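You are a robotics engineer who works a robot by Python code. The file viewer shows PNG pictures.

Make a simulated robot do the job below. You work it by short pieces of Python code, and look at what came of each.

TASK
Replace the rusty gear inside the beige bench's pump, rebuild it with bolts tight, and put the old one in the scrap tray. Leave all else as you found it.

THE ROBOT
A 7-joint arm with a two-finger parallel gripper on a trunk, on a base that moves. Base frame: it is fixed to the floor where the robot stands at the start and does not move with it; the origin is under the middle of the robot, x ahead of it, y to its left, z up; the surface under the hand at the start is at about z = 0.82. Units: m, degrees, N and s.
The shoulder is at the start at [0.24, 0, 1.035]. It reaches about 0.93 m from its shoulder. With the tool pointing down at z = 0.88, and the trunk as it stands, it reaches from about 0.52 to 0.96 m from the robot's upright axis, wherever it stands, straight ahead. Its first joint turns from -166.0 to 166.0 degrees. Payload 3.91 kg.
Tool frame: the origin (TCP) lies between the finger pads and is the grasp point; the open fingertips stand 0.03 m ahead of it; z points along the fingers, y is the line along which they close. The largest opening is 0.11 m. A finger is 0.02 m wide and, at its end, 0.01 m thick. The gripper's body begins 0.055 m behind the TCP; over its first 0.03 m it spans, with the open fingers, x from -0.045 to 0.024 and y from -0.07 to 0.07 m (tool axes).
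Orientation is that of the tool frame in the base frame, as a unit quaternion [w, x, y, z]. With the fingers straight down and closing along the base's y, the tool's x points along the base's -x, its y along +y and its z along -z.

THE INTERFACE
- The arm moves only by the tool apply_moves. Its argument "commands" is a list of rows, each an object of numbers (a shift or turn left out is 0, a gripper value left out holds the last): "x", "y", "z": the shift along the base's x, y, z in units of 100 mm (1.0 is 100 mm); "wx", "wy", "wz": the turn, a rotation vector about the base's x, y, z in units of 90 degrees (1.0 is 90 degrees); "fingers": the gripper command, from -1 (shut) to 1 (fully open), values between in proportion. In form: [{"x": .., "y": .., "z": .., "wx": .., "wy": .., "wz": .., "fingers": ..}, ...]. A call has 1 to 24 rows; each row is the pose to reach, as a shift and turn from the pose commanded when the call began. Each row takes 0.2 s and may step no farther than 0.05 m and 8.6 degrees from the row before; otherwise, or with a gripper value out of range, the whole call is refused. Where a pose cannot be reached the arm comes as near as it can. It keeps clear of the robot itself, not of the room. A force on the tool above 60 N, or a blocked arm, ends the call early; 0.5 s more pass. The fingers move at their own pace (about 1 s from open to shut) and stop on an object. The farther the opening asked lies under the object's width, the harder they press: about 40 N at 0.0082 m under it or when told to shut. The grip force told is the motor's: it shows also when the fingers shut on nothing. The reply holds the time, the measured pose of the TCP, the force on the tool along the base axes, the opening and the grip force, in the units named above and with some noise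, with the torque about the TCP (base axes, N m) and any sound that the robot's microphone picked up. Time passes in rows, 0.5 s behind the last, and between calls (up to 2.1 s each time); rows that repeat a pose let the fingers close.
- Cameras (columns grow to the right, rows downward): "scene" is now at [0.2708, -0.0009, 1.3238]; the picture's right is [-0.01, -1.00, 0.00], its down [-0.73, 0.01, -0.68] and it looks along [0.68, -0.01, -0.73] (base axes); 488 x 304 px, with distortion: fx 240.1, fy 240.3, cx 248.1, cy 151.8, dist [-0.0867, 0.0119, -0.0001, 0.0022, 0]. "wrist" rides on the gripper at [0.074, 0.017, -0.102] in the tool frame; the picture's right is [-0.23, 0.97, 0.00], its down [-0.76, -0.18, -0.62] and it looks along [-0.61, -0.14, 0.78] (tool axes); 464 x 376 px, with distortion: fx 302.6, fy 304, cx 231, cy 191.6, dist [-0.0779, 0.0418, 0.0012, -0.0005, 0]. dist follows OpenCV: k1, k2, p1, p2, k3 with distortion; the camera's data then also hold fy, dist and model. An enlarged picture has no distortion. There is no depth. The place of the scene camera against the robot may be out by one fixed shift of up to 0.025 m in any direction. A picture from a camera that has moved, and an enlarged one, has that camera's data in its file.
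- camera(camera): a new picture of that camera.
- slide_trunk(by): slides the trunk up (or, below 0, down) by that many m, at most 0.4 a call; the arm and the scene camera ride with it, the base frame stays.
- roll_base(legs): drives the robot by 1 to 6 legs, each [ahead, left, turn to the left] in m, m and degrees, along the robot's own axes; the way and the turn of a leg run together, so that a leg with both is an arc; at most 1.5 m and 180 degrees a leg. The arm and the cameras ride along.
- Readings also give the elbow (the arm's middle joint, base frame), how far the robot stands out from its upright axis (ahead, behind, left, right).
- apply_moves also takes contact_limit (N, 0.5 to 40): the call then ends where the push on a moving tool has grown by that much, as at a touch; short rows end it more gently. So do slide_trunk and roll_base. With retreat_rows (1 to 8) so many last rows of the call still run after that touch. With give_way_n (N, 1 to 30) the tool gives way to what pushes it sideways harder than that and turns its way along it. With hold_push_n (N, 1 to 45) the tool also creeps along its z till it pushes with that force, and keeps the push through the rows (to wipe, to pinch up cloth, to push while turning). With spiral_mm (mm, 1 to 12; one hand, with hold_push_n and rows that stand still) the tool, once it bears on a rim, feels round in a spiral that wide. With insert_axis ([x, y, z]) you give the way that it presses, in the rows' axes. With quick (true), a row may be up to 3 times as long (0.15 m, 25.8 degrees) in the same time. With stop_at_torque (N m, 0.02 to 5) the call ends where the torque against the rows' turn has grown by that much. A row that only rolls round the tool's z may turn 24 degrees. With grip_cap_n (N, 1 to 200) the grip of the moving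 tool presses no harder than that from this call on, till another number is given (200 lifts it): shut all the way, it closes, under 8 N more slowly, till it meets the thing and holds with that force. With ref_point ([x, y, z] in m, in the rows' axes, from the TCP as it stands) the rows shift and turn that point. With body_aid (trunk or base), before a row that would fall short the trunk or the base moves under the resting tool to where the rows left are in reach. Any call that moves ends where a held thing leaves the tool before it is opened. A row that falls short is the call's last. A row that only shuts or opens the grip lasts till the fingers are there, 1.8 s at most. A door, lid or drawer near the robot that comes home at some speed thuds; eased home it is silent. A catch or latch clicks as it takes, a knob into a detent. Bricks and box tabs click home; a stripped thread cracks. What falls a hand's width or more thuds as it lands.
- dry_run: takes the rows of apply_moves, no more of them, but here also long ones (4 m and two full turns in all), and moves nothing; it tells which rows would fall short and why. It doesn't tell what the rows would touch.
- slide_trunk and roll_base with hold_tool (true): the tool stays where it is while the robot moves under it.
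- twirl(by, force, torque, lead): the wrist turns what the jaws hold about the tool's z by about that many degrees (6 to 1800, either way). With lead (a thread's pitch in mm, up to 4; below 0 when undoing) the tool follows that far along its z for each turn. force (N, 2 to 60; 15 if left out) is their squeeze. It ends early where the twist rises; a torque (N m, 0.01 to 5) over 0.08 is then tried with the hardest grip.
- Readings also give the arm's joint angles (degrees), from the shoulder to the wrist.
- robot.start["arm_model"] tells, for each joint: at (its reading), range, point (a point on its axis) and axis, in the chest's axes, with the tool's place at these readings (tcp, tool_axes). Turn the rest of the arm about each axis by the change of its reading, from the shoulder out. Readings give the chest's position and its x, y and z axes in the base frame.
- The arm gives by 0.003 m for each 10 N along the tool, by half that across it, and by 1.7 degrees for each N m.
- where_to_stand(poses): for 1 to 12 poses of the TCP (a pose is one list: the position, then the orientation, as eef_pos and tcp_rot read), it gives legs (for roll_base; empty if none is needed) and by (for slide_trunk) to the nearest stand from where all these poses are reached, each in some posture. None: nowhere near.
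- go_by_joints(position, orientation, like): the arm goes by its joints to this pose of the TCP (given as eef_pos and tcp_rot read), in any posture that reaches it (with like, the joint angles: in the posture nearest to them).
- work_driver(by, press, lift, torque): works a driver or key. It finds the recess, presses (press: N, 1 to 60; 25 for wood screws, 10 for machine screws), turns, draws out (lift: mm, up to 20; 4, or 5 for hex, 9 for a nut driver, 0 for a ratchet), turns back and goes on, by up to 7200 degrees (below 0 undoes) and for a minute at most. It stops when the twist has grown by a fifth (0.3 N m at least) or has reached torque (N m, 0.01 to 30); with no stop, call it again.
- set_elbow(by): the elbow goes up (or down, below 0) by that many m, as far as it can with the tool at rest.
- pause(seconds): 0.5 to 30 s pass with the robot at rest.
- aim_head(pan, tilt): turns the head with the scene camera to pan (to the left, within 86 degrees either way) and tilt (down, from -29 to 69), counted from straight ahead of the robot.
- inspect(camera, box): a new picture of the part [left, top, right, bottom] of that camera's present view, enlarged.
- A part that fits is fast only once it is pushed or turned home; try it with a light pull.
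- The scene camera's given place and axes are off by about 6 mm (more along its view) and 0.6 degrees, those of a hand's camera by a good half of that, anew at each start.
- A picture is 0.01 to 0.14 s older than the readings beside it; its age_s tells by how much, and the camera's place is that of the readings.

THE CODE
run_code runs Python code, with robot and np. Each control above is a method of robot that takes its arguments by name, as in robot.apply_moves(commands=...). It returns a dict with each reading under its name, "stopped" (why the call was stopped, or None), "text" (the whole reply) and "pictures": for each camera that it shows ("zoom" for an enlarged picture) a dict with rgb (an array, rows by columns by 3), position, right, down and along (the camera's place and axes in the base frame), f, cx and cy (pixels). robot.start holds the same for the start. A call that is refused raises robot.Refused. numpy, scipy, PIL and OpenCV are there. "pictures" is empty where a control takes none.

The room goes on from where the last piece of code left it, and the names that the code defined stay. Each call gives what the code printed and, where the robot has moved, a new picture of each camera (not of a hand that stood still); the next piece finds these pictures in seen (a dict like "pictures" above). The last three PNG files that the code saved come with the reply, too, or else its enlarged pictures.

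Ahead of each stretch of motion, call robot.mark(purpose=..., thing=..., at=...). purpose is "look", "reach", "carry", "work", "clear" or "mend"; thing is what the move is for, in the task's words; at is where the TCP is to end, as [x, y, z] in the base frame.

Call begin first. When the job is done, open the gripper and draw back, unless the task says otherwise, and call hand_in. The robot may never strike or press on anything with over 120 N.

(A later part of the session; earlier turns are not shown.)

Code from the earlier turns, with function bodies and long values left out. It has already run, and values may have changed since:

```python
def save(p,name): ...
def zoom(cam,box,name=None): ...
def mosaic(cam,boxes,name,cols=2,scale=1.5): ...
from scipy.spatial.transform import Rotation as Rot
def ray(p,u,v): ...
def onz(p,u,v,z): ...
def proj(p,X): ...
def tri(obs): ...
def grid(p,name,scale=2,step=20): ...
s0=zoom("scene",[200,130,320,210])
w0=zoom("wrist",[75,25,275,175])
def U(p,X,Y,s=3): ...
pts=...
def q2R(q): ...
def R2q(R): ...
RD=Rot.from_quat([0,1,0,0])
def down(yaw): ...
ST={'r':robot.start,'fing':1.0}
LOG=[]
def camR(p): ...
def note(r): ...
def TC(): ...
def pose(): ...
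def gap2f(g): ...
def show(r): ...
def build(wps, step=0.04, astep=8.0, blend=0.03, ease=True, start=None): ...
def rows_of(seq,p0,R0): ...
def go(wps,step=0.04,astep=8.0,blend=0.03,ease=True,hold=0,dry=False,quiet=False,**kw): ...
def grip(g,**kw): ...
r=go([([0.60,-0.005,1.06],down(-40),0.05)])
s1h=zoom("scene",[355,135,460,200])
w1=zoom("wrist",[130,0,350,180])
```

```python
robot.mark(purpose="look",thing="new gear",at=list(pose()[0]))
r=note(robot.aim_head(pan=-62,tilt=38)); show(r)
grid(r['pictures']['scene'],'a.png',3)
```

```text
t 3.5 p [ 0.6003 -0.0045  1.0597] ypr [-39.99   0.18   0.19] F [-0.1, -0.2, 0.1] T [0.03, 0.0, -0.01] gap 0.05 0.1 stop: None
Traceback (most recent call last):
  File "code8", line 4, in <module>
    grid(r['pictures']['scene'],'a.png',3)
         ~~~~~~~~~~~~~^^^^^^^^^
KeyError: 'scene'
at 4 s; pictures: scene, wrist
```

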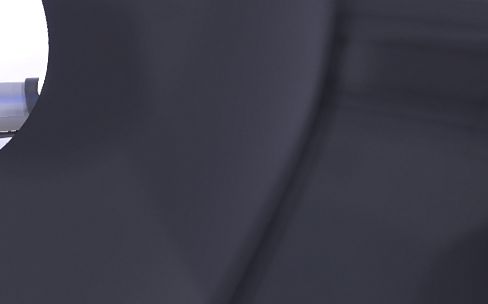

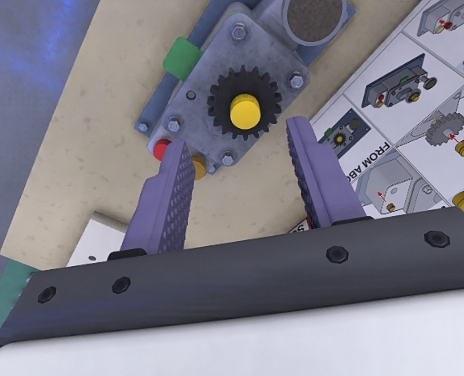

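```python
print({k:v for k,v in seen['scene'].items() if k!='rgb'}); print(r['text']); print(r['pictures'].keys())
```

```text
{'position': array([ 0.2218, -0.0977,  1.3407]), 'right': array([-0.8835, -0.4683,  0.    ]), 'down': array([-0.2886,  0.5444, -0.7876]), 'along': array([ 0.3689, -0.6959, -0.6162]), 'f': 240.1, 'cx': 248.1, 'cy': 151.8, 'fy': 240.3, 'dist': array([-0.0867,  0.0119, -0.0001,  0.0022,  0.    ]), 'model': 'radial', 'age_s': 0.091}
clock: 3.5
eef_pos: [0.6003, -0.0045, 1.0597]
tcp_rot: [-0.002, 0.342, 0.94, 0.001]
force: [-0.1, -0.2, 0.1]
ft_torque: [0.03, 0.0, -0.01]
finger_gap: 0.05
finger_force: 0.1
joint angles: [65.6, 108.3, -62.5, 118.7, -59.8, 103.5, -78.7]
elbow: [0.4062, -0.2969, 1.164]
trunk travel left (down, up): [-0.55, 0.132]
robot x, y, heading: [0.0003, -0.0013, 0.0]
stands out: [0.655, 0.34, 0.34, 0.361]
chest position: [0.1395, 0.0011, 1.0356]
chest axes: [[1.0, 0.0, 0.0], [0.0, 1.0, 0.0], [0.0, 0.0, 1.0]]
head pan, tilt: [-62.1, 38.0]
dict_keys([])
at 4 s; pictures: none, as the robot has not moved
```

```python
from scipy.optimize import least_squares
CAL={'wrist':np.zeros(6),'scene':np.zeros(6)}
def isw(p): return p.get('cam')=='wrist'
def corr(p,c=None):
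    cam=p['cam']; c=CAL[cam] if c is None else c
    M=np.stack([p['right'],p['down'],p['along']],1).astype(float)
    M=Rot.from_matrix(M).as_matrix()
    q=dict(p); q['position']=np.array(p['position'],float)+M@c[:3]
    M2=M@Rot.from_rotvec(c[3:]).as_matrix()
    q['right'],q['down'],q['along']=M2[:,0],M2[:,1],M2[:,2]
    return q
_zoom=zoom
def zoom(cam,box,name=None):
    z=dict(robot.inspect(camera=cam,box=[int(round(b)) for b in box])['pictures']['zoom']); z['cam']=cam
    if name: grid(z,name,3)
    return z
def full(cam):
    z=dict(robot.camera(camera=cam)['pictures'][cam]); z['cam']=cam; return z
s0['cam']='scene';s1h['cam']='scene';w0['cam']='wrist';w1['cam']='wrist'
OBS=[]
def ob(name,p,X,Y,s=3): OBS.append((name,)+U(p,X,Y,s))
for k,(a,b) in pts.items():
    if k.startswith('tab'): continue
    ob(k,s0,*a); ob(k,w0,*b)
for k,a in {'boltFL':(689,234),'boltFR':(287,810),'boltBR':(617,1020),'boltBL':(1047,537),'cap':(728,744),'baseFR':(97,817),'dowelhole':(392,621)}.items(): ob(k,w1,*a)
def BA(verbose=True,extra=None):
    names=sorted(set(o[0] for o in OBS))
    names=[n for n in names if sum(o[0]==n for o in OBS)>1]
    X0=np.array([tri([(corr(o[1]),o[2],o[3]) for o in OBS if o[0]==n])[0] for n in names])
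    idx={n:i for i,n in enumerate(names)}
    def res(x):
        c={'wrist':x[:6],'scene':x[6:12]}; X=x[12:].reshape(-1,3); out=[]; cache={}
        for n,p,u,v in OBS:
            if n not in idx: continue
            if id(p) not in cache: cache[id(p)]=corr(p,c[p['cam']])
            out+=list((proj(cache[id(p)],X[idx[n]])-[u,v])/0.6)
        out+=list(x[:3]/0.003)+list(x[3:6]/np.radians(0.3))+list(x[6:9]/0.015)+list(x[9:12]/np.radians(0.5))
        if extra: out+=list(extra(c,{n:X[idx[n]] for n in names}))
        return np.array(out)
    s=least_squares(res,np.r_[CAL['wrist'],CAL['scene'],X0.ravel()],x_scale=1e-3)
    CAL['wrist'],CAL['scene']=s.x[:6],s.x[6:12]
    sd=np.sqrt(np.diag(np.linalg.inv(s.jac.T@s.jac)))
    P={n:s.x[12:].reshape(-1,3)[idx[n]] for n in names}
    if verbose:
        print('rms',np.sqrt(np.mean(s.fun**2)))
        for k,o in (('wrist',0),('scene',6)): print(k,CAL[k][:3]*1000,np.degrees(CAL[k][3:]),'sd',sd[o:o+3]*1000,np.degrees(sd[o+3:o+6]))
        for n in names: print(n,P[n],(sd[12:].reshape(-1,3)[idx[n]]*1000).round(1))
    return P
def level(c,P):
    z=np.array([P[k][2] for k in ('boltFL','boltFR','boltBL','boltBR')]); return list((z-z.mean())/0.0002)+[(P['baseFL'][2]-P['baseFR'][2])/0.0002]
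P=BA(extra=level)
wf1=zoom("wrist",[120,105,340,285],'a.png')
```

```text
rms 0.5218905400336448
wrist [-6.1267 -0.225  -1.4593] [-0.0924  0.0581 -0.1919] sd [1.4765 2.0341 2.4039] [0.1835 0.2099 0.2363]
scene [ 0.2373 18.4696 18.198 ] [-0.2302  0.4424  0.498 ] sd [2.7393 3.8633 3.3406] [0.33   0.3094 0.2194]
baseFL [0.5646 0.0814 0.83  ] [1. 1. 5.]
baseFR [ 0.5645 -0.1444  0.83  ] [1.  1.6 5. ]
boltBL [0.6459 0.0176 0.9069] [1.7 0.9 4.5]
boltBR [ 0.6455 -0.0804  0.907 ] [1.7 1.2 4.5]
boltFL [0.5838 0.0175 0.9068] [1.  0.7 4.5]
boltFR [ 0.5837 -0.0804  0.907 ] [1.  1.1 4.5]
brass [ 0.6297 -0.1228  0.8886] [1.7 1.6 4.8]
cap [ 0.6148 -0.016   0.9557] [1.5 0.9 4.3]
dowelhole [ 0.5818 -0.0495  0.8987] [1.  0.9 4.6]
red [ 0.592  -0.1226  0.8892] [1.3 1.6 4.8]
strainer [0.6146 0.0626 0.9244] [1.5 1.  4.5]
at 4 s; pictures: a.png
```

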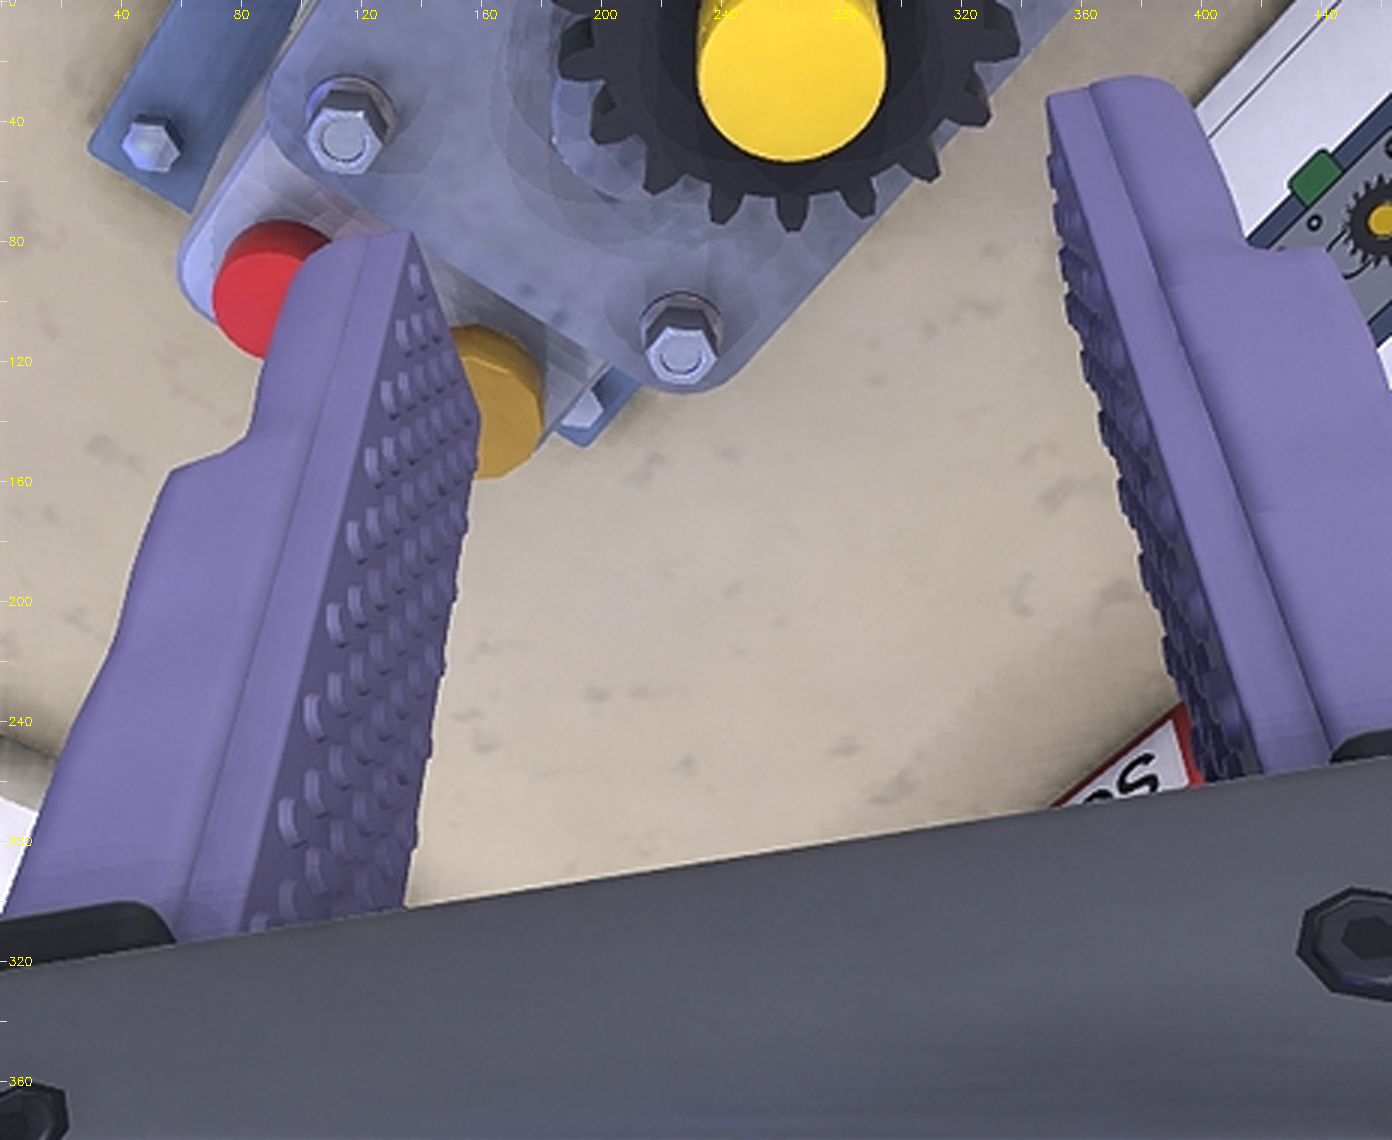

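```python
print(len(LOG)); 
for p,R,c,Rc in LOG: print(R.inv().apply(c-p),(R.inv()*Rc).as_matrix().round(4).tolist())
am=robot.start['arm_model']
Rt0=Rot.from_matrix(np.array(am['tool_axes']).T); pw=robot.start['pictures']['wrist']
print((Rt0.inv()*camR(pw)).as_matrix(), Rt0.inv().apply(pw['position']-(np.array(am['tcp'])+robot.start['chest position'])))
T_TC=np.array([0.074,0.0167,-0.1018]); R_TC=Rt0.inv()*camR(pw)
def toolpose(p):
    R=camR(p)*R_TC.inv(); return np.array(p['position'])-R.apply(T_TC),R
def intool(p,c=None):
    q=corr(p,c); t,R=toolpose(p); Ri=R.inv()
    q['position']=Ri.apply(q['position']-t)
    for k in ('right','down','along'): q[k]=Ri.apply(q[k])
    return q
for c in (np.zeros(6),CAL['wrist']):
    q=intool(wf1,c)
    print([onz(*U(q,*a),0.03) for a in ((411,232),(480,415),(1047,99))])
    q=intool(w0,c)
    print([onz(*U(q,*a),0.03) for a in ((402,937),(499,1122))])
```

```text
1
[ 0.0745  0.0164 -0.1011] [[-0.2275, -0.7615, -0.6069], [0.9738, -0.1766, -0.1435], [0.0021, -0.6236, 0.7817]]
[[-0.227  -0.7618 -0.6067]
 [ 0.9739 -0.1774 -0.1417]
 [ 0.0003 -0.6231  0.7822]] [ 0.0738  0.0152 -0.1009]
[array([ 0.0082, -0.0223,  0.03  ]), array([-0.0097, -0.0222,  0.03  ]), array([0.0081, 0.0278, 0.03  ])]
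[array([ 0.0084, -0.0513,  0.03  ]), array([-0.0092, -0.0511,  0.03  ])]
[array([ 0.0098, -0.0284,  0.03  ]), array([-0.0083, -0.0282,  0.03  ]), array([0.0099, 0.0222, 0.03  ])]
[array([ 0.0099, -0.0576,  0.03  ]), array([-0.0079, -0.0574,  0.03  ])]
at 4 s; pictures: none, as the robot has not moved
```

```python
def note(r):
    ST['r']=r
    if 'eef_pos' in r:
        pw=robot.camera(camera='wrist')['pictures']['wrist']
        LOG.append((np.array(r['eef_pos']),q2R(r['tcp_rot']),np.array(pw['position']),camR(pw)))
    return r
note(ST['r'])
for p,R,c,Rc in LOG: print(R.inv().apply(c-p),np.degrees(((R.inv()*Rc)*R_TC.inv()).as_rotvec()))
FOBS=[(wf1,411,232,+1,-1,0.05),(wf1,480,415,-1,-1,0.05),(wf1,1047,99,+1,+1,0.05),(w0,402,937,+1,-1,0.11),(w0,499,1122,-1,-1,0.11)]
def vkey(p): return (p['cam'],)+tuple(np.round(np.r_[p['position'],p['along']],4))
def pert(q,d):
    q=dict(q); q['position']=q['position']+d[:3]; R=Rot.from_rotvec(d[3:])
    for k in ('right','down','along'): q[k]=R.apply(q[k])
    return q
VP={}; FP=np.array([0.009,0.0,0.03])
def BA(verbose=True,extra=None):
    global FP
    names=sorted(set(o[0] for o in OBS)); names=[n for n in names if sum(o[0]==n for o in OBS)>1]
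    X0=np.array([tri([(corr(o[1]),o[2],o[3]) for o in OBS if o[0]==n])[0] for n in names])
    idx={n:i for i,n in enumerate(names)}
    views=sorted(set(vkey(o[1]) for o in OBS if o[1]['cam']=='wrist')); vi={v:i for i,v in enumerate(views)}; nv=len(views)
    def res(x):
        c={'wrist':x[:6],'scene':x[6:12]}; fp=x[12:15]; V=x[15:15+6*nv].reshape(-1,6); X=x[15+6*nv:].reshape(-1,3); out=[]; cache={}
        for n,p,u,v in OBS:
            if n not in idx: continue
            if id(p) not in cache:
                q=corr(p,c[p['cam']])
                if p['cam']=='wrist': q=pert(q,V[vi[vkey(p)]])
                cache[id(p)]=q
            out+=list((proj(cache[id(p)],X[idx[n]])-[u,v])/0.6)
        for p,a,b,sx,sy,g in FOBS:
            out+=list((proj(intool(p,c['wrist']),[sx*fp[0],sy*(g/2+fp[1]),fp[2]])-U(p,a,b)[1:])/1.0)
        out+=[(fp[0]-0.0095)/0.001,fp[1]/0.0005,(fp[2]-0.03)/0.0005]
        out+=list((V[:,:3]/0.0005).ravel())+list((V[:,3:]/np.radians(0.1)).ravel())
        out+=list(x[:3]/0.003)+list(x[3:6]/np.radians(0.3))+list(x[6:9]/0.015)+list(x[9:12]/np.radians(0.5))
        if extra: out+=list(extra(c,{n:X[idx[n]] for n in names}))
        return np.array(out)
    s=least_squares(res,np.r_[CAL['wrist'],CAL['scene'],FP,np.zeros(6*nv),X0.ravel()],x_scale=1e-3)
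    CAL['wrist'],CAL['scene'],FP=s.x[:6],s.x[6:12],s.x[12:15]
    sd=np.sqrt(np.diag(np.linalg.inv(s.jac.T@s.jac)))
    P={n:s.x[15+6*nv:].reshape(-1,3)[idx[n]] for n in names}
    V=s.x[15:15+6*nv].reshape(-1,6)
    for v in views: VP[v]=V[vi[v]]
    if verbose:
        print('rms',np.sqrt(np.mean(s.fun**2)),'FP',FP)
        for k,o in (('wrist',0),('scene',6)): print(k,CAL[k][:3]*1000,np.degrees(CAL[k][3:]),'sd',sd[o:o+3]*1000,np.degrees(sd[o+3:o+6]))
        for v in views: print('  view',(VP[v][:3]*1000).round(2),np.degrees(VP[v][3:]).round(2))
        for n in names: print(n,P[n],(sd[15+6*nv:].reshape(-1,3)[idx[n]]*1000).round(1))
    return P
T_TC=np.mean([R.inv().apply(c-p) for p,R,c,Rc in LOG]+[[0.074,0.017,-0.102]],0)
P=BA(extra=level)
def onx(p,u,v,x):
    o,d=ray(p,u,v); return o+d*(x-o[0])/d[0]
q=corr(s0); zc=P['cap'][2]
a=onz(*U(q,579,137),zc); b=onz(*U(q,704,137),zc); rc=np.linalg.norm(a-b)/2; print('cap r',rc)
print('cap top front',onx(*U(q,641,179),P['cap'][0]-rc),'groove',onx(*U(q,641,193),P['cap'][0]-rc),'cap bottom',onx(*U(q,641,236),P['cap'][0]-rc))
```

```text
[ 0.0745  0.0164 -0.1011] [ 0.1089 -0.0172  0.0286]
[ 0.0734  0.017  -0.102 ] [ 0.0577 -0.0585  0.0613]
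rms 0.48322391323204655 FP [0.0091 0.0005 0.0301]
wrist [-3.2291  0.1312 -3.5859] [-0.1336  0.0754 -0.2231] sd [0.5923 0.6422 1.1121] [0.1998 0.2081 0.1602]
scene [-1.6666 18.2511 13.9891] [-0.1995  0.4561  0.4726] sd [2.7586 3.3338 2.8741] [0.3292 0.3096 0.1694]
  view [ 0.29 -0.01  0.35] [-0.   -0.06 -0.05]
  view [-0.28  0.01 -0.32] [0.02 0.03 0.08]
baseFL [0.5665 0.0844 0.8265] [1.2 1.  4.2]
baseFR [ 0.5664 -0.1448  0.8265] [1.2 2.4 4.2]
boltBL [0.6488 0.0198 0.9048] [1.6 1.  3.4]
boltBR [ 0.6484 -0.0797  0.9048] [1.6 1.8 3.4]
boltFL [0.5858 0.0196 0.9047] [1.  0.9 3.4]
boltFR [ 0.5858 -0.0798  0.9048] [1.  1.7 3.4]
brass [ 0.6324 -0.1228  0.8862] [1.6 2.2 3.8]
cap [ 0.6173 -0.0144  0.9542] [1.3 1.2 3.1]
dowelhole [ 0.5838 -0.0484  0.8964] [1.  1.4 3.5]
red [ 0.5941 -0.1226  0.8868] [1.3 2.2 3.7]
strainer [0.6171 0.0653 0.9224] [1.5 0.8 3.4]
cap r 0.011208406736753405
cap top front [ 0.6061 -0.0142  0.9549] groove [ 0.6061 -0.0142  0.9513] cap bottom [ 0.6061 -0.0144  0.9402]
at 4 s; pictures: none, as the robot has not moved
```

```python
robot.mark(purpose="look",thing="pump",at=list(pose()[0]))
note(robot.aim_head(pan=-12,tilt=47))
robot.mark(purpose="reach",thing="yellow collar on the pump's shaft",at=[0.617,-0.0144,0.997])
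r=go([([0.617,-0.0144,0.997],down(-40),0.04)],step=0.025)
w2=zoom("wrist",[120,0,380,210],'a.png')
s2=zoom("scene",[150,100,270,215],'b.png')
```

```text
t 6.3 p [ 0.6165 -0.0144  0.9963] ypr [-39.99  -0.28  -0.23] F [0.3, 0.1, 0.1] T [-0.01, 0.01, -0.01] gap 0.0399 0.1 stop: None
   | joints allow a turn about the tool's z of: [90.0, -90.0]
at 6 s; pictures: scene, wrist, a.png, b.png
```

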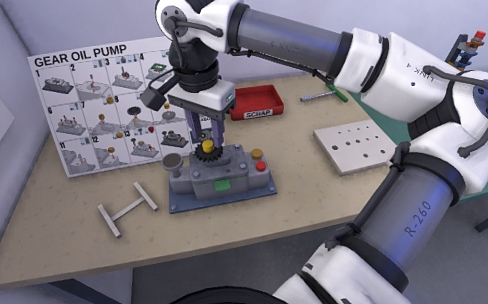

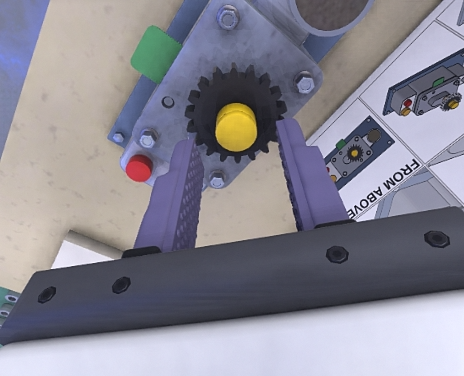

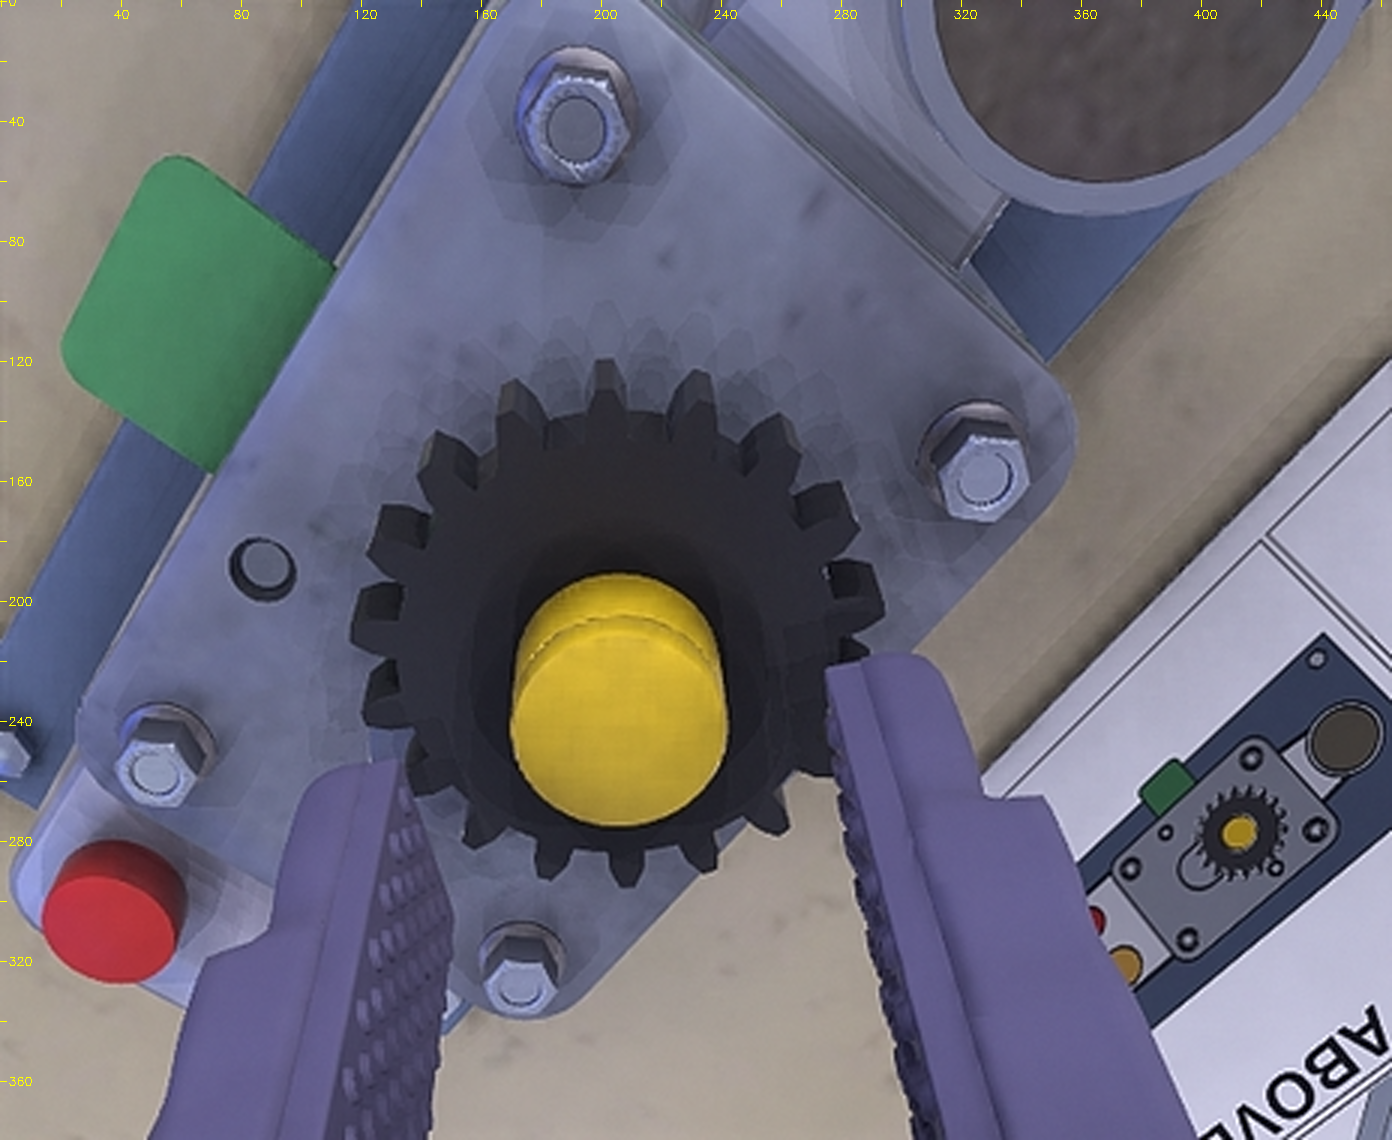

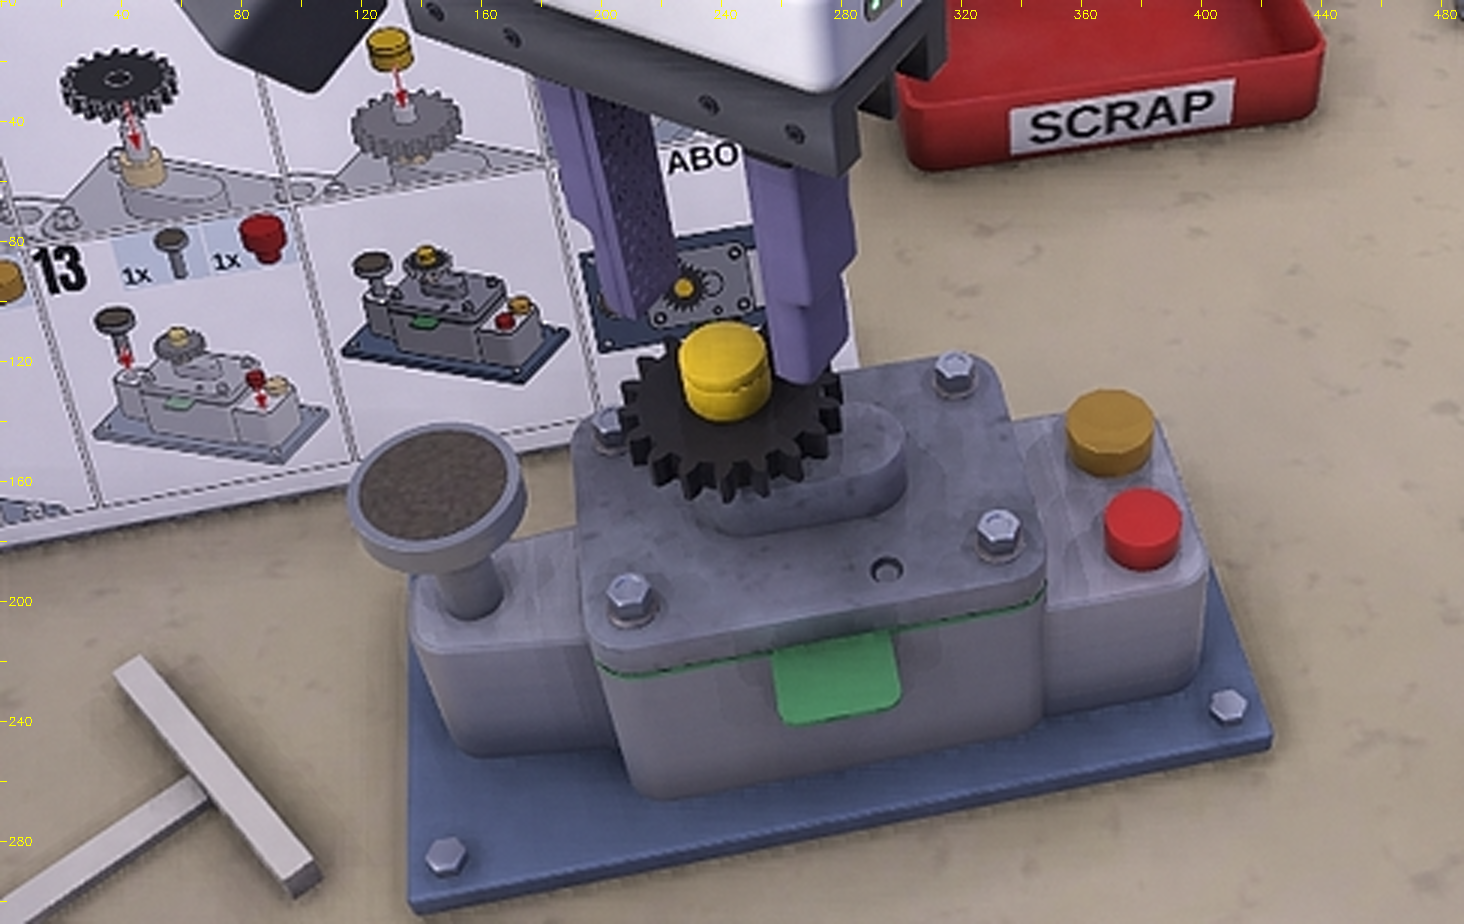

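```python
for k,a in {'boltFL':(576,129),'boltFR':(155,775),'boltBR':(520,987),'boltBL':(984,477),'cap':(619,729),'dowelhole':(262,569)}.items(): ob(k,w2,*a)
for k,a in {'boltFL':(628,588),'boltFR':(999,523),'boltBR':(955,365),'cap':(722,351),'dowelhole':(886,568),'red':(1143,518),'brass':(1109,421),'strainer':(435,484),'baseFL':(444,854),'baseFR':(1229,702)}.items(): ob(k,s2,*a)
FOBS+=[(w2,396,759,1,-1,0.04),(w2,454,915,-1,-1,0.04),(w2,826,668,1,1,0.04)]
P=BA(extra=level)
for p,R,c,Rc in LOG: print(R.inv().apply(c-p),np.degrees(((R.inv()*Rc)*R_TC.inv()).as_rotvec()))
t,R=toolpose(w2); print(t,(R*RD.inv()).as_euler('zyx',degrees=True))
```

```text
rms 0.5946712570885759 FP [0.0093 0.0007 0.0301]
wrist [-2.6456  0.1463 -4.0837] [-0.1354 -0.1121 -0.347 ] sd [0.5215 0.5567 1.007 ] [0.1669 0.1851 0.124 ]
scene [-2.9585 18.3617 14.744 ] [-0.0403  0.5694  0.3293] sd [2.3426 2.5847 1.0618] [0.2763 0.2717 0.106 ]
  view [ 0.21 -0.15  0.45] [-0.02 -0.03 -0.03]
  view [-0.96 -0.26  0.17] [-0.08  0.11  0.09]
  view [ 0.64  0.23 -0.59] [ 0.06 -0.06 -0.  ]
baseFL [0.5641 0.0832 0.833 ] [0.9 0.7 1.7]
baseFR [ 0.5645 -0.143   0.8331] [0.9 1.  1.7]
boltBL [0.6457 0.0197 0.9098] [0.8 0.7 1.4]
boltBR [ 0.6456 -0.0785  0.9098] [0.8 0.9 1.4]
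boltFL [0.5836 0.0195 0.9097] [0.6 0.6 1.4]
boltFR [ 0.5838 -0.0787  0.9098] [0.6 0.8 1.4]
brass [ 0.6297 -0.1211  0.8919] [1.  1.  1.7]
cap [ 0.6148 -0.0139  0.9586] [0.7 0.7 1.4]
dowelhole [ 0.5816 -0.0476  0.9018] [0.6 0.7 1.4]
red [ 0.592  -0.1212  0.892 ] [0.9 0.9 1.6]
strainer [0.6146 0.0646 0.9269] [1.  0.6 1.7]
[ 0.0745  0.0164 -0.1011] [ 0.1089 -0.0172  0.0286]
[ 0.0734  0.017  -0.102 ] [ 0.0577 -0.0585  0.0613]
[ 0.0734  0.017  -0.102 ] [ 0.0564 -0.0573  0.0626]
[ 0.0729  0.0156 -0.1031] [ 0.069  -0.0596  0.0658]
[ 0.6165 -0.0162  0.9978] [-40.0526  -0.2851  -0.3163]
at 6 s; pictures: none, as the robot has not moved
```

```python
T_TC=np.mean([R.inv().apply(c-p) for p,R,c,Rc in LOG]+[[0.074,0.017,-0.102]],0)
R_TC=Rot.concatenate([R.inv()*Rc for p,R,c,Rc in LOG]).mean()
CMD=[np.array([0.60,-0.005,1.06])+np.array([0.617,-0.0144,0.997])-LOG[2][0], down(-40)*LOG[2][1].inv()*down(-40)]
print(CMD[0],(CMD[1]*RD.inv()).as_euler('zyx',degrees=True))
def meas():
    p,R,c,Rc=LOG[-1]
    return (p+(c-R.apply(T_TC)))/2,R
def pose(): return CMD[0].copy(),CMD[1]
def sync():
    CMD[0],CMD[1]=meas()
def show(r):
    p,R=meas()
    e=(R*RD.inv()).as_euler('zyx',degrees=True)
    print('t',r['clock'],'p',p,'ypr',e.round(2),'dev',((p-CMD[0])*1000).round(1),np.degrees((R*CMD[1].inv()).as_rotvec()).round(2),'F',r['force'],'T',r['ft_torque'],'gap',r['finger_gap'],r['finger_force'],'stop:',r['stopped'])
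    extra=[l for l in r['text'].split('\n') if not l.startswith(('clock','eef_pos','tcp_rot','force:','ft_torque','finger_','joint angles','elbow','trunk travel','robot x','stands out','chest','head pan'))]
    if extra: print('   |',' | '.join(extra))
def run(seq,quiet=False,resync=False,**kw):
    while seq:
        part,seq=seq[:24],seq[24:]
        p0,R0=pose()
        r=note(robot.apply_moves(commands=rows_of(part,p0,R0),**kw))
        ST['fing']=part[-1][2]; CMD[0],CMD[1]=np.array(part[-1][0]),part[-1][1]
        if r['stopped']: break
    if not quiet: show(r)
    if r['stopped'] or resync: sync()
    return r
def go(wps,step=0.04,astep=8.0,blend=0.03,ease=True,hold=0,dry=False,**kw):
    p0,R0=pose()
    seq=build(wps,step,astep,blend,ease); seq+= [seq[-1]]*hold
    if dry:
        sub=seq if len(seq)<=24 else [seq[int(round(i))] for i in np.linspace(0,len(seq)-1,24)]
        print(len(seq),'rows:',robot.dry_run(commands=rows_of(sub,p0,R0))['text']); return
    return run(seq,**kw)
SH=np.array([0.6148,-0.0140])
robot.mark(purpose="reach",thing="yellow collar on the pump's shaft",at=[*SH,0.9765])
r=go([([*SH,0.9765],down(-40),0.036)],step=0.01,contact_limit=6)
r=grip(0.0)
wc=zoom("wrist",[170,110,310,230],'a.png')
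```

```text
[ 0.6167 -0.0149  0.9973] [-40.0145  -0.1761  -0.186 ]
t 7.7 p [ 0.6147 -0.0132  0.9768] ypr [-39.99   0.29  -0.14] dev [-0.1  0.8  0.3] [-0.14  0.29  0.01] F [-0.7, 0.2, 0.5] T [0.02, 0.04, 0.0] gap 0.0361 0.0 stop: None
   | joints allow a turn about the tool's z of: [110.0, -90.0]
t 8.5 p [ 0.6147 -0.0131  0.9769] ypr [-39.99   0.33  -0.24] dev [-0.1  0.9  0.4] [-0.24  0.33  0.01] F [0.8, 0.7, 0.4] T [-0.01, 0.03, 0.03] gap 0.021 39.9 stop: None
   | mean force: [-0.11, 0.11, 0.3] | joints allow a turn about the tool's z of: [110.0, -90.0]
at 9 s; pictures: scene, wrist, a.png
```

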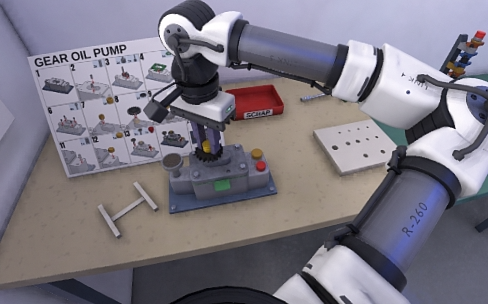

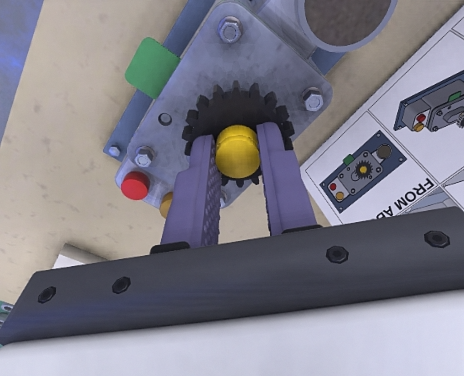

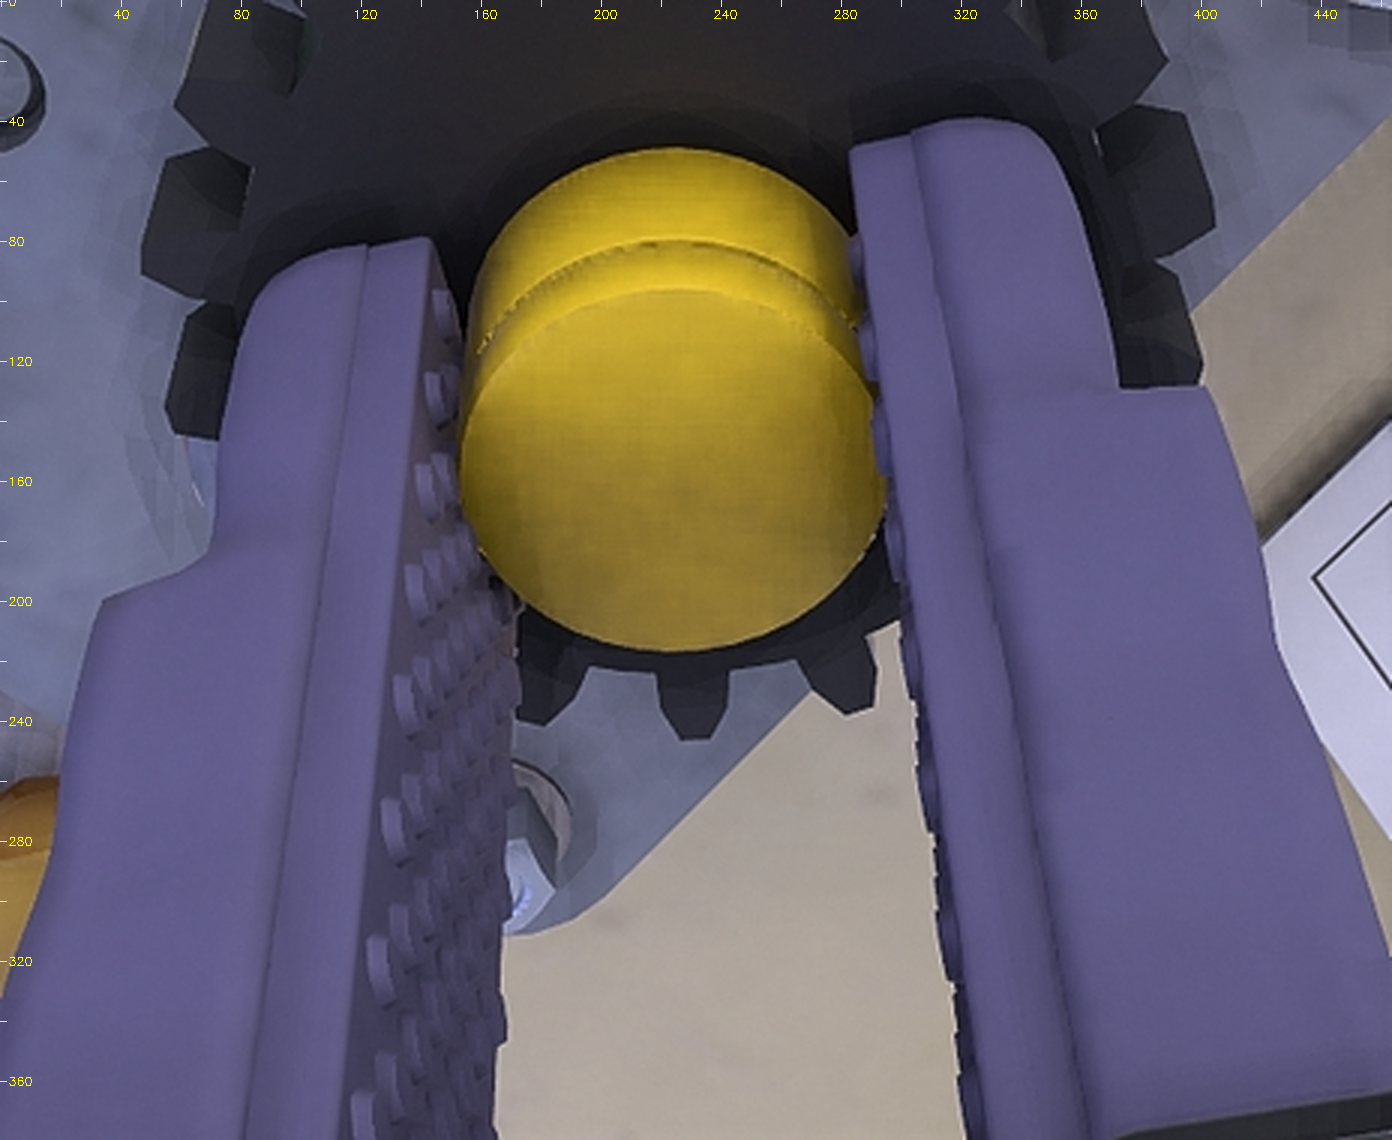

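```python
robot.mark(purpose="work",thing="yellow collar: pull it off the shaft",at=[*SH,1.0015])
r=go([([*SH,1.0015],down(-40),None)],step=0.005,contact_limit=20)
s3=zoom("scene",[170,110,250,180],'a.png')
w3=zoom("wrist",[150,60,330,210],'b.png')
```

```text
t 10.3 p [ 0.6152 -0.0139  1.0012] ypr [-39.99   0.33  -0.24] dev [ 0.4  0.1 -0.3] [-0.24  0.33  0.01] F [0.1, -0.1, 0.2] T [0.03, -0.02, 0.0] gap 0.021 39.7 stop: None
   | joints allow a turn about the tool's z of: [90.0, -90.0] | heard: pop
at 10 s; pictures: scene, wrist, a.png, b.png
```

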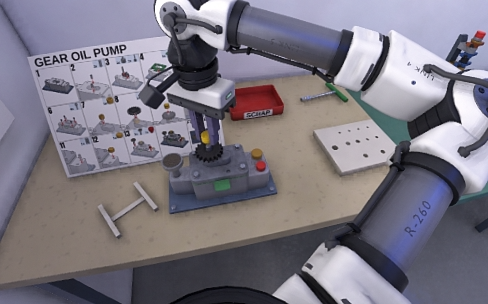

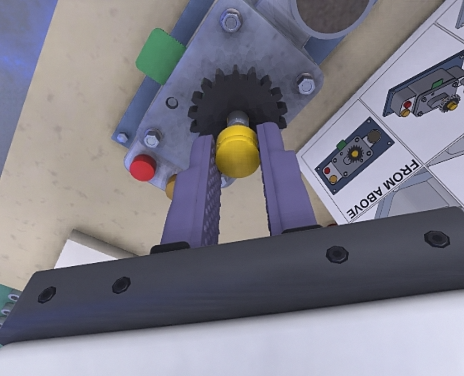

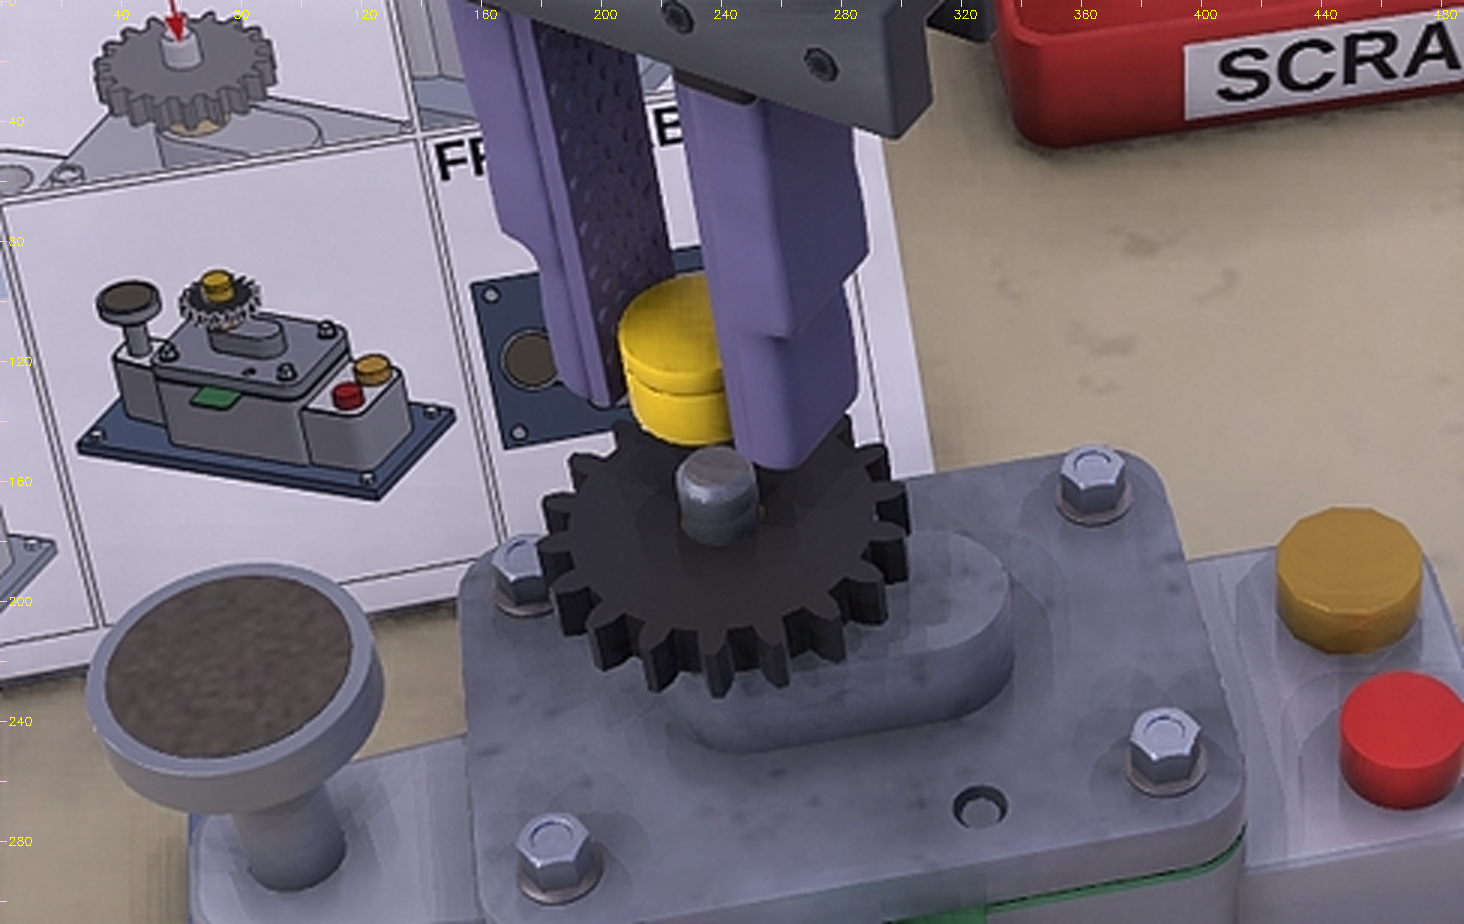

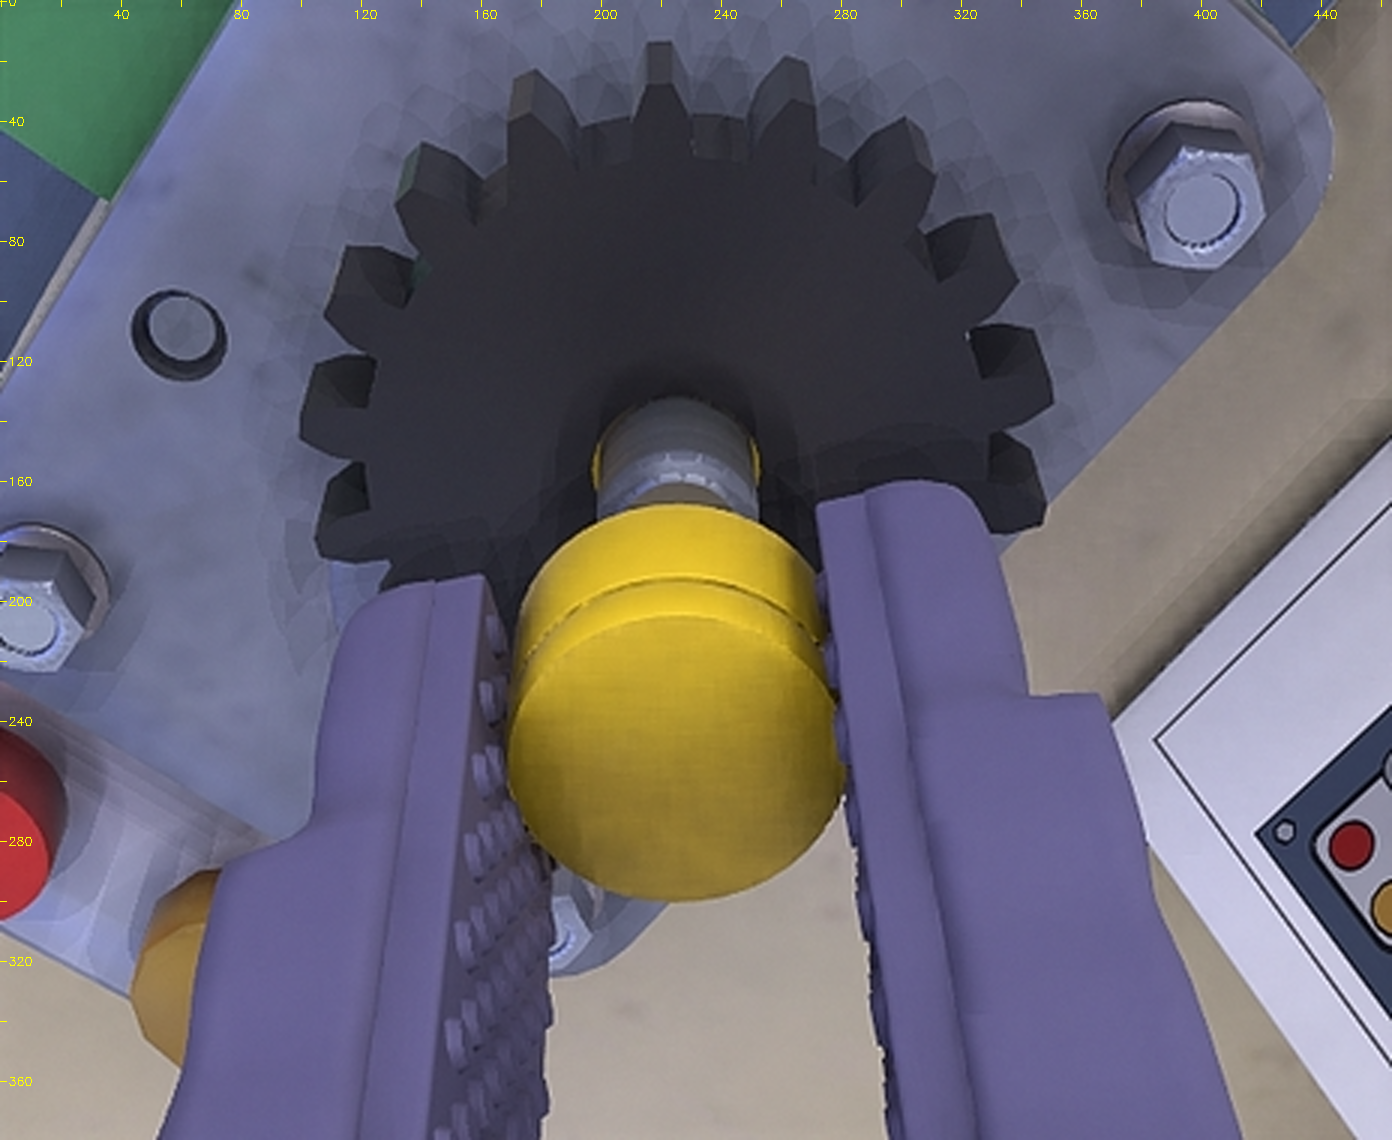

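```python
CAPXY=np.array([0.575,-0.235])
robot.mark(purpose="carry",thing="yellow collar to the bench",at=[*CAPXY,0.853])
r=go([([0.612,-0.03,1.008],None,None),([0.58,-0.21,0.99],None,None),([*CAPXY,0.94],None,None),([*CAPXY,0.866],None,None)],step=0.04)
r=go([([*CAPXY,0.843],None,None)],step=0.004,contact_limit=3)
print(r['joint angles'],r['elbow'])
```

```text
t 12.7 p [ 0.5752 -0.2344  0.8652] ypr [-39.99   0.33  -0.24] dev [ 0.2  0.6 -0.8] [-0.24  0.33  0.01] F [0.7, 0.3, 0.4] T [0.0, -0.02, -0.01] gap 0.021 40.3 stop: None
   | joints allow a turn about the tool's z of: [290.0, -50.0]
t 14.5 p [ 0.5745 -0.2338  0.85  ] ypr [-39.99   0.19  -0.18] dev [-0.5  1.2  7. ] [-0.18  0.19  0.01] F [-0.5, -0.3, 0.8] T [-0.01, -0.05, -0.03] gap 0.021 40.4 stop: stopped in row 6: the force on the tool changed by as much as was asked; the commanded pose now lies on the row's line, as far along as the tool got
   | joints allow a turn about the tool's z of: [280.0, -50.0] | stopped in row 6: the force on the tool changed by as much as was asked; the commanded pose now lies on the row's line, as far along as the tool got
[96.1, 92.3, -87.8, 122.2, -87.0, 91.0, -113.8] [0.2382, -0.3594, 1.0505]
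at 15 s; pictures: scene, wrist
```

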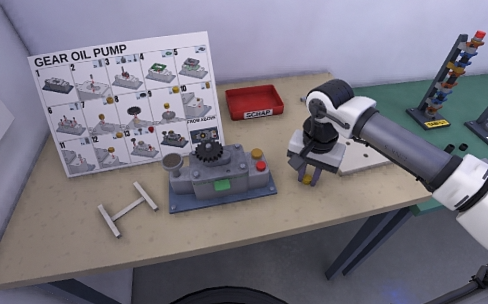

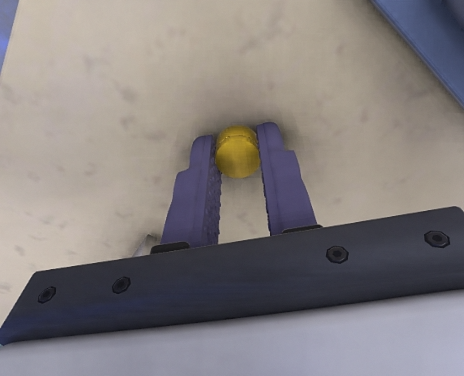

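```python
CMD[0]=np.array([*CAPXY,meas()[0][2]]); CMD[1]=down(-40)
import re
def run(seq,quiet=False,resync=False,**kw):
    while seq:
        part,seq=seq[:24],seq[24:]
        p0,R0=pose()
        r=note(robot.apply_moves(commands=rows_of(part,p0,R0),**kw))
        ST['fing']=part[-1][2]; CMD[0],CMD[1]=np.array(part[-1][0]),part[-1][1]
        if r['stopped']: break
    if r['stopped'] and "row's line" in r['stopped']:
        pm,Rm=meas(); best=None; L=[(p0,R0)]+[(a,b) for a,b,_ in part]
        for (a,Ra),(b,Rb) in zip(L[:-1],L[1:]):
            dr=(Rb*Ra.inv()).as_rotvec()
            for s in np.linspace(0,1,101):
                p=a+(b-a)*s; R=Rot.from_rotvec(dr*s)*Ra
                e=np.linalg.norm(p-pm)**2+(0.1*(R*Rm.inv()).magnitude())**2
                if best is None or e<best[0]: best=(e,p,R)
        CMD[0],CMD[1]=best[1],best[2]
        if not quiet: show(r)
    else:
        if not quiet: show(r)
        if r['stopped'] or resync: sync()
    return r
def show(r):
    p,R=meas()
    e=(R*RD.inv()).as_euler('zyx',degrees=True)
    print('t',r['clock'],'p',p,'ypr',e.round(2),'dev',((p-CMD[0])*1000).round(1),np.degrees((R*CMD[1].inv()).as_rotvec()).round(2),'F',r['force'],'T',r['ft_torque'],'gap',r['finger_gap'],r['finger_force'])
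    extra=[l for l in r['text'].split('\n') if not l.startswith(('clock','eef_pos','tcp_rot','force:','ft_torque','finger_','joint angles','elbow','trunk travel','robot x','stands out','chest','head pan'))]
    if extra: print('   |',' | '.join(extra))
def zoom(cam,box,name=None,s=3):
    z=dict(robot.inspect(camera=cam,box=[int(round(b)) for b in box])['pictures']['zoom']); z['cam']=cam
    if name: grid(z,name,s)
    return z
mosaic("scene",[[95,45,160,95],[150,35,215,85],[105,85,170,135],[165,90,230,150]],'a.png')
z=zoom("scene",[390,20,488,170],'b.png',2)
z=zoom("wrist",[170,110,310,230],'c.png',2)
```

```text
at 15 s; pictures: a.png, b.png, c.png
```

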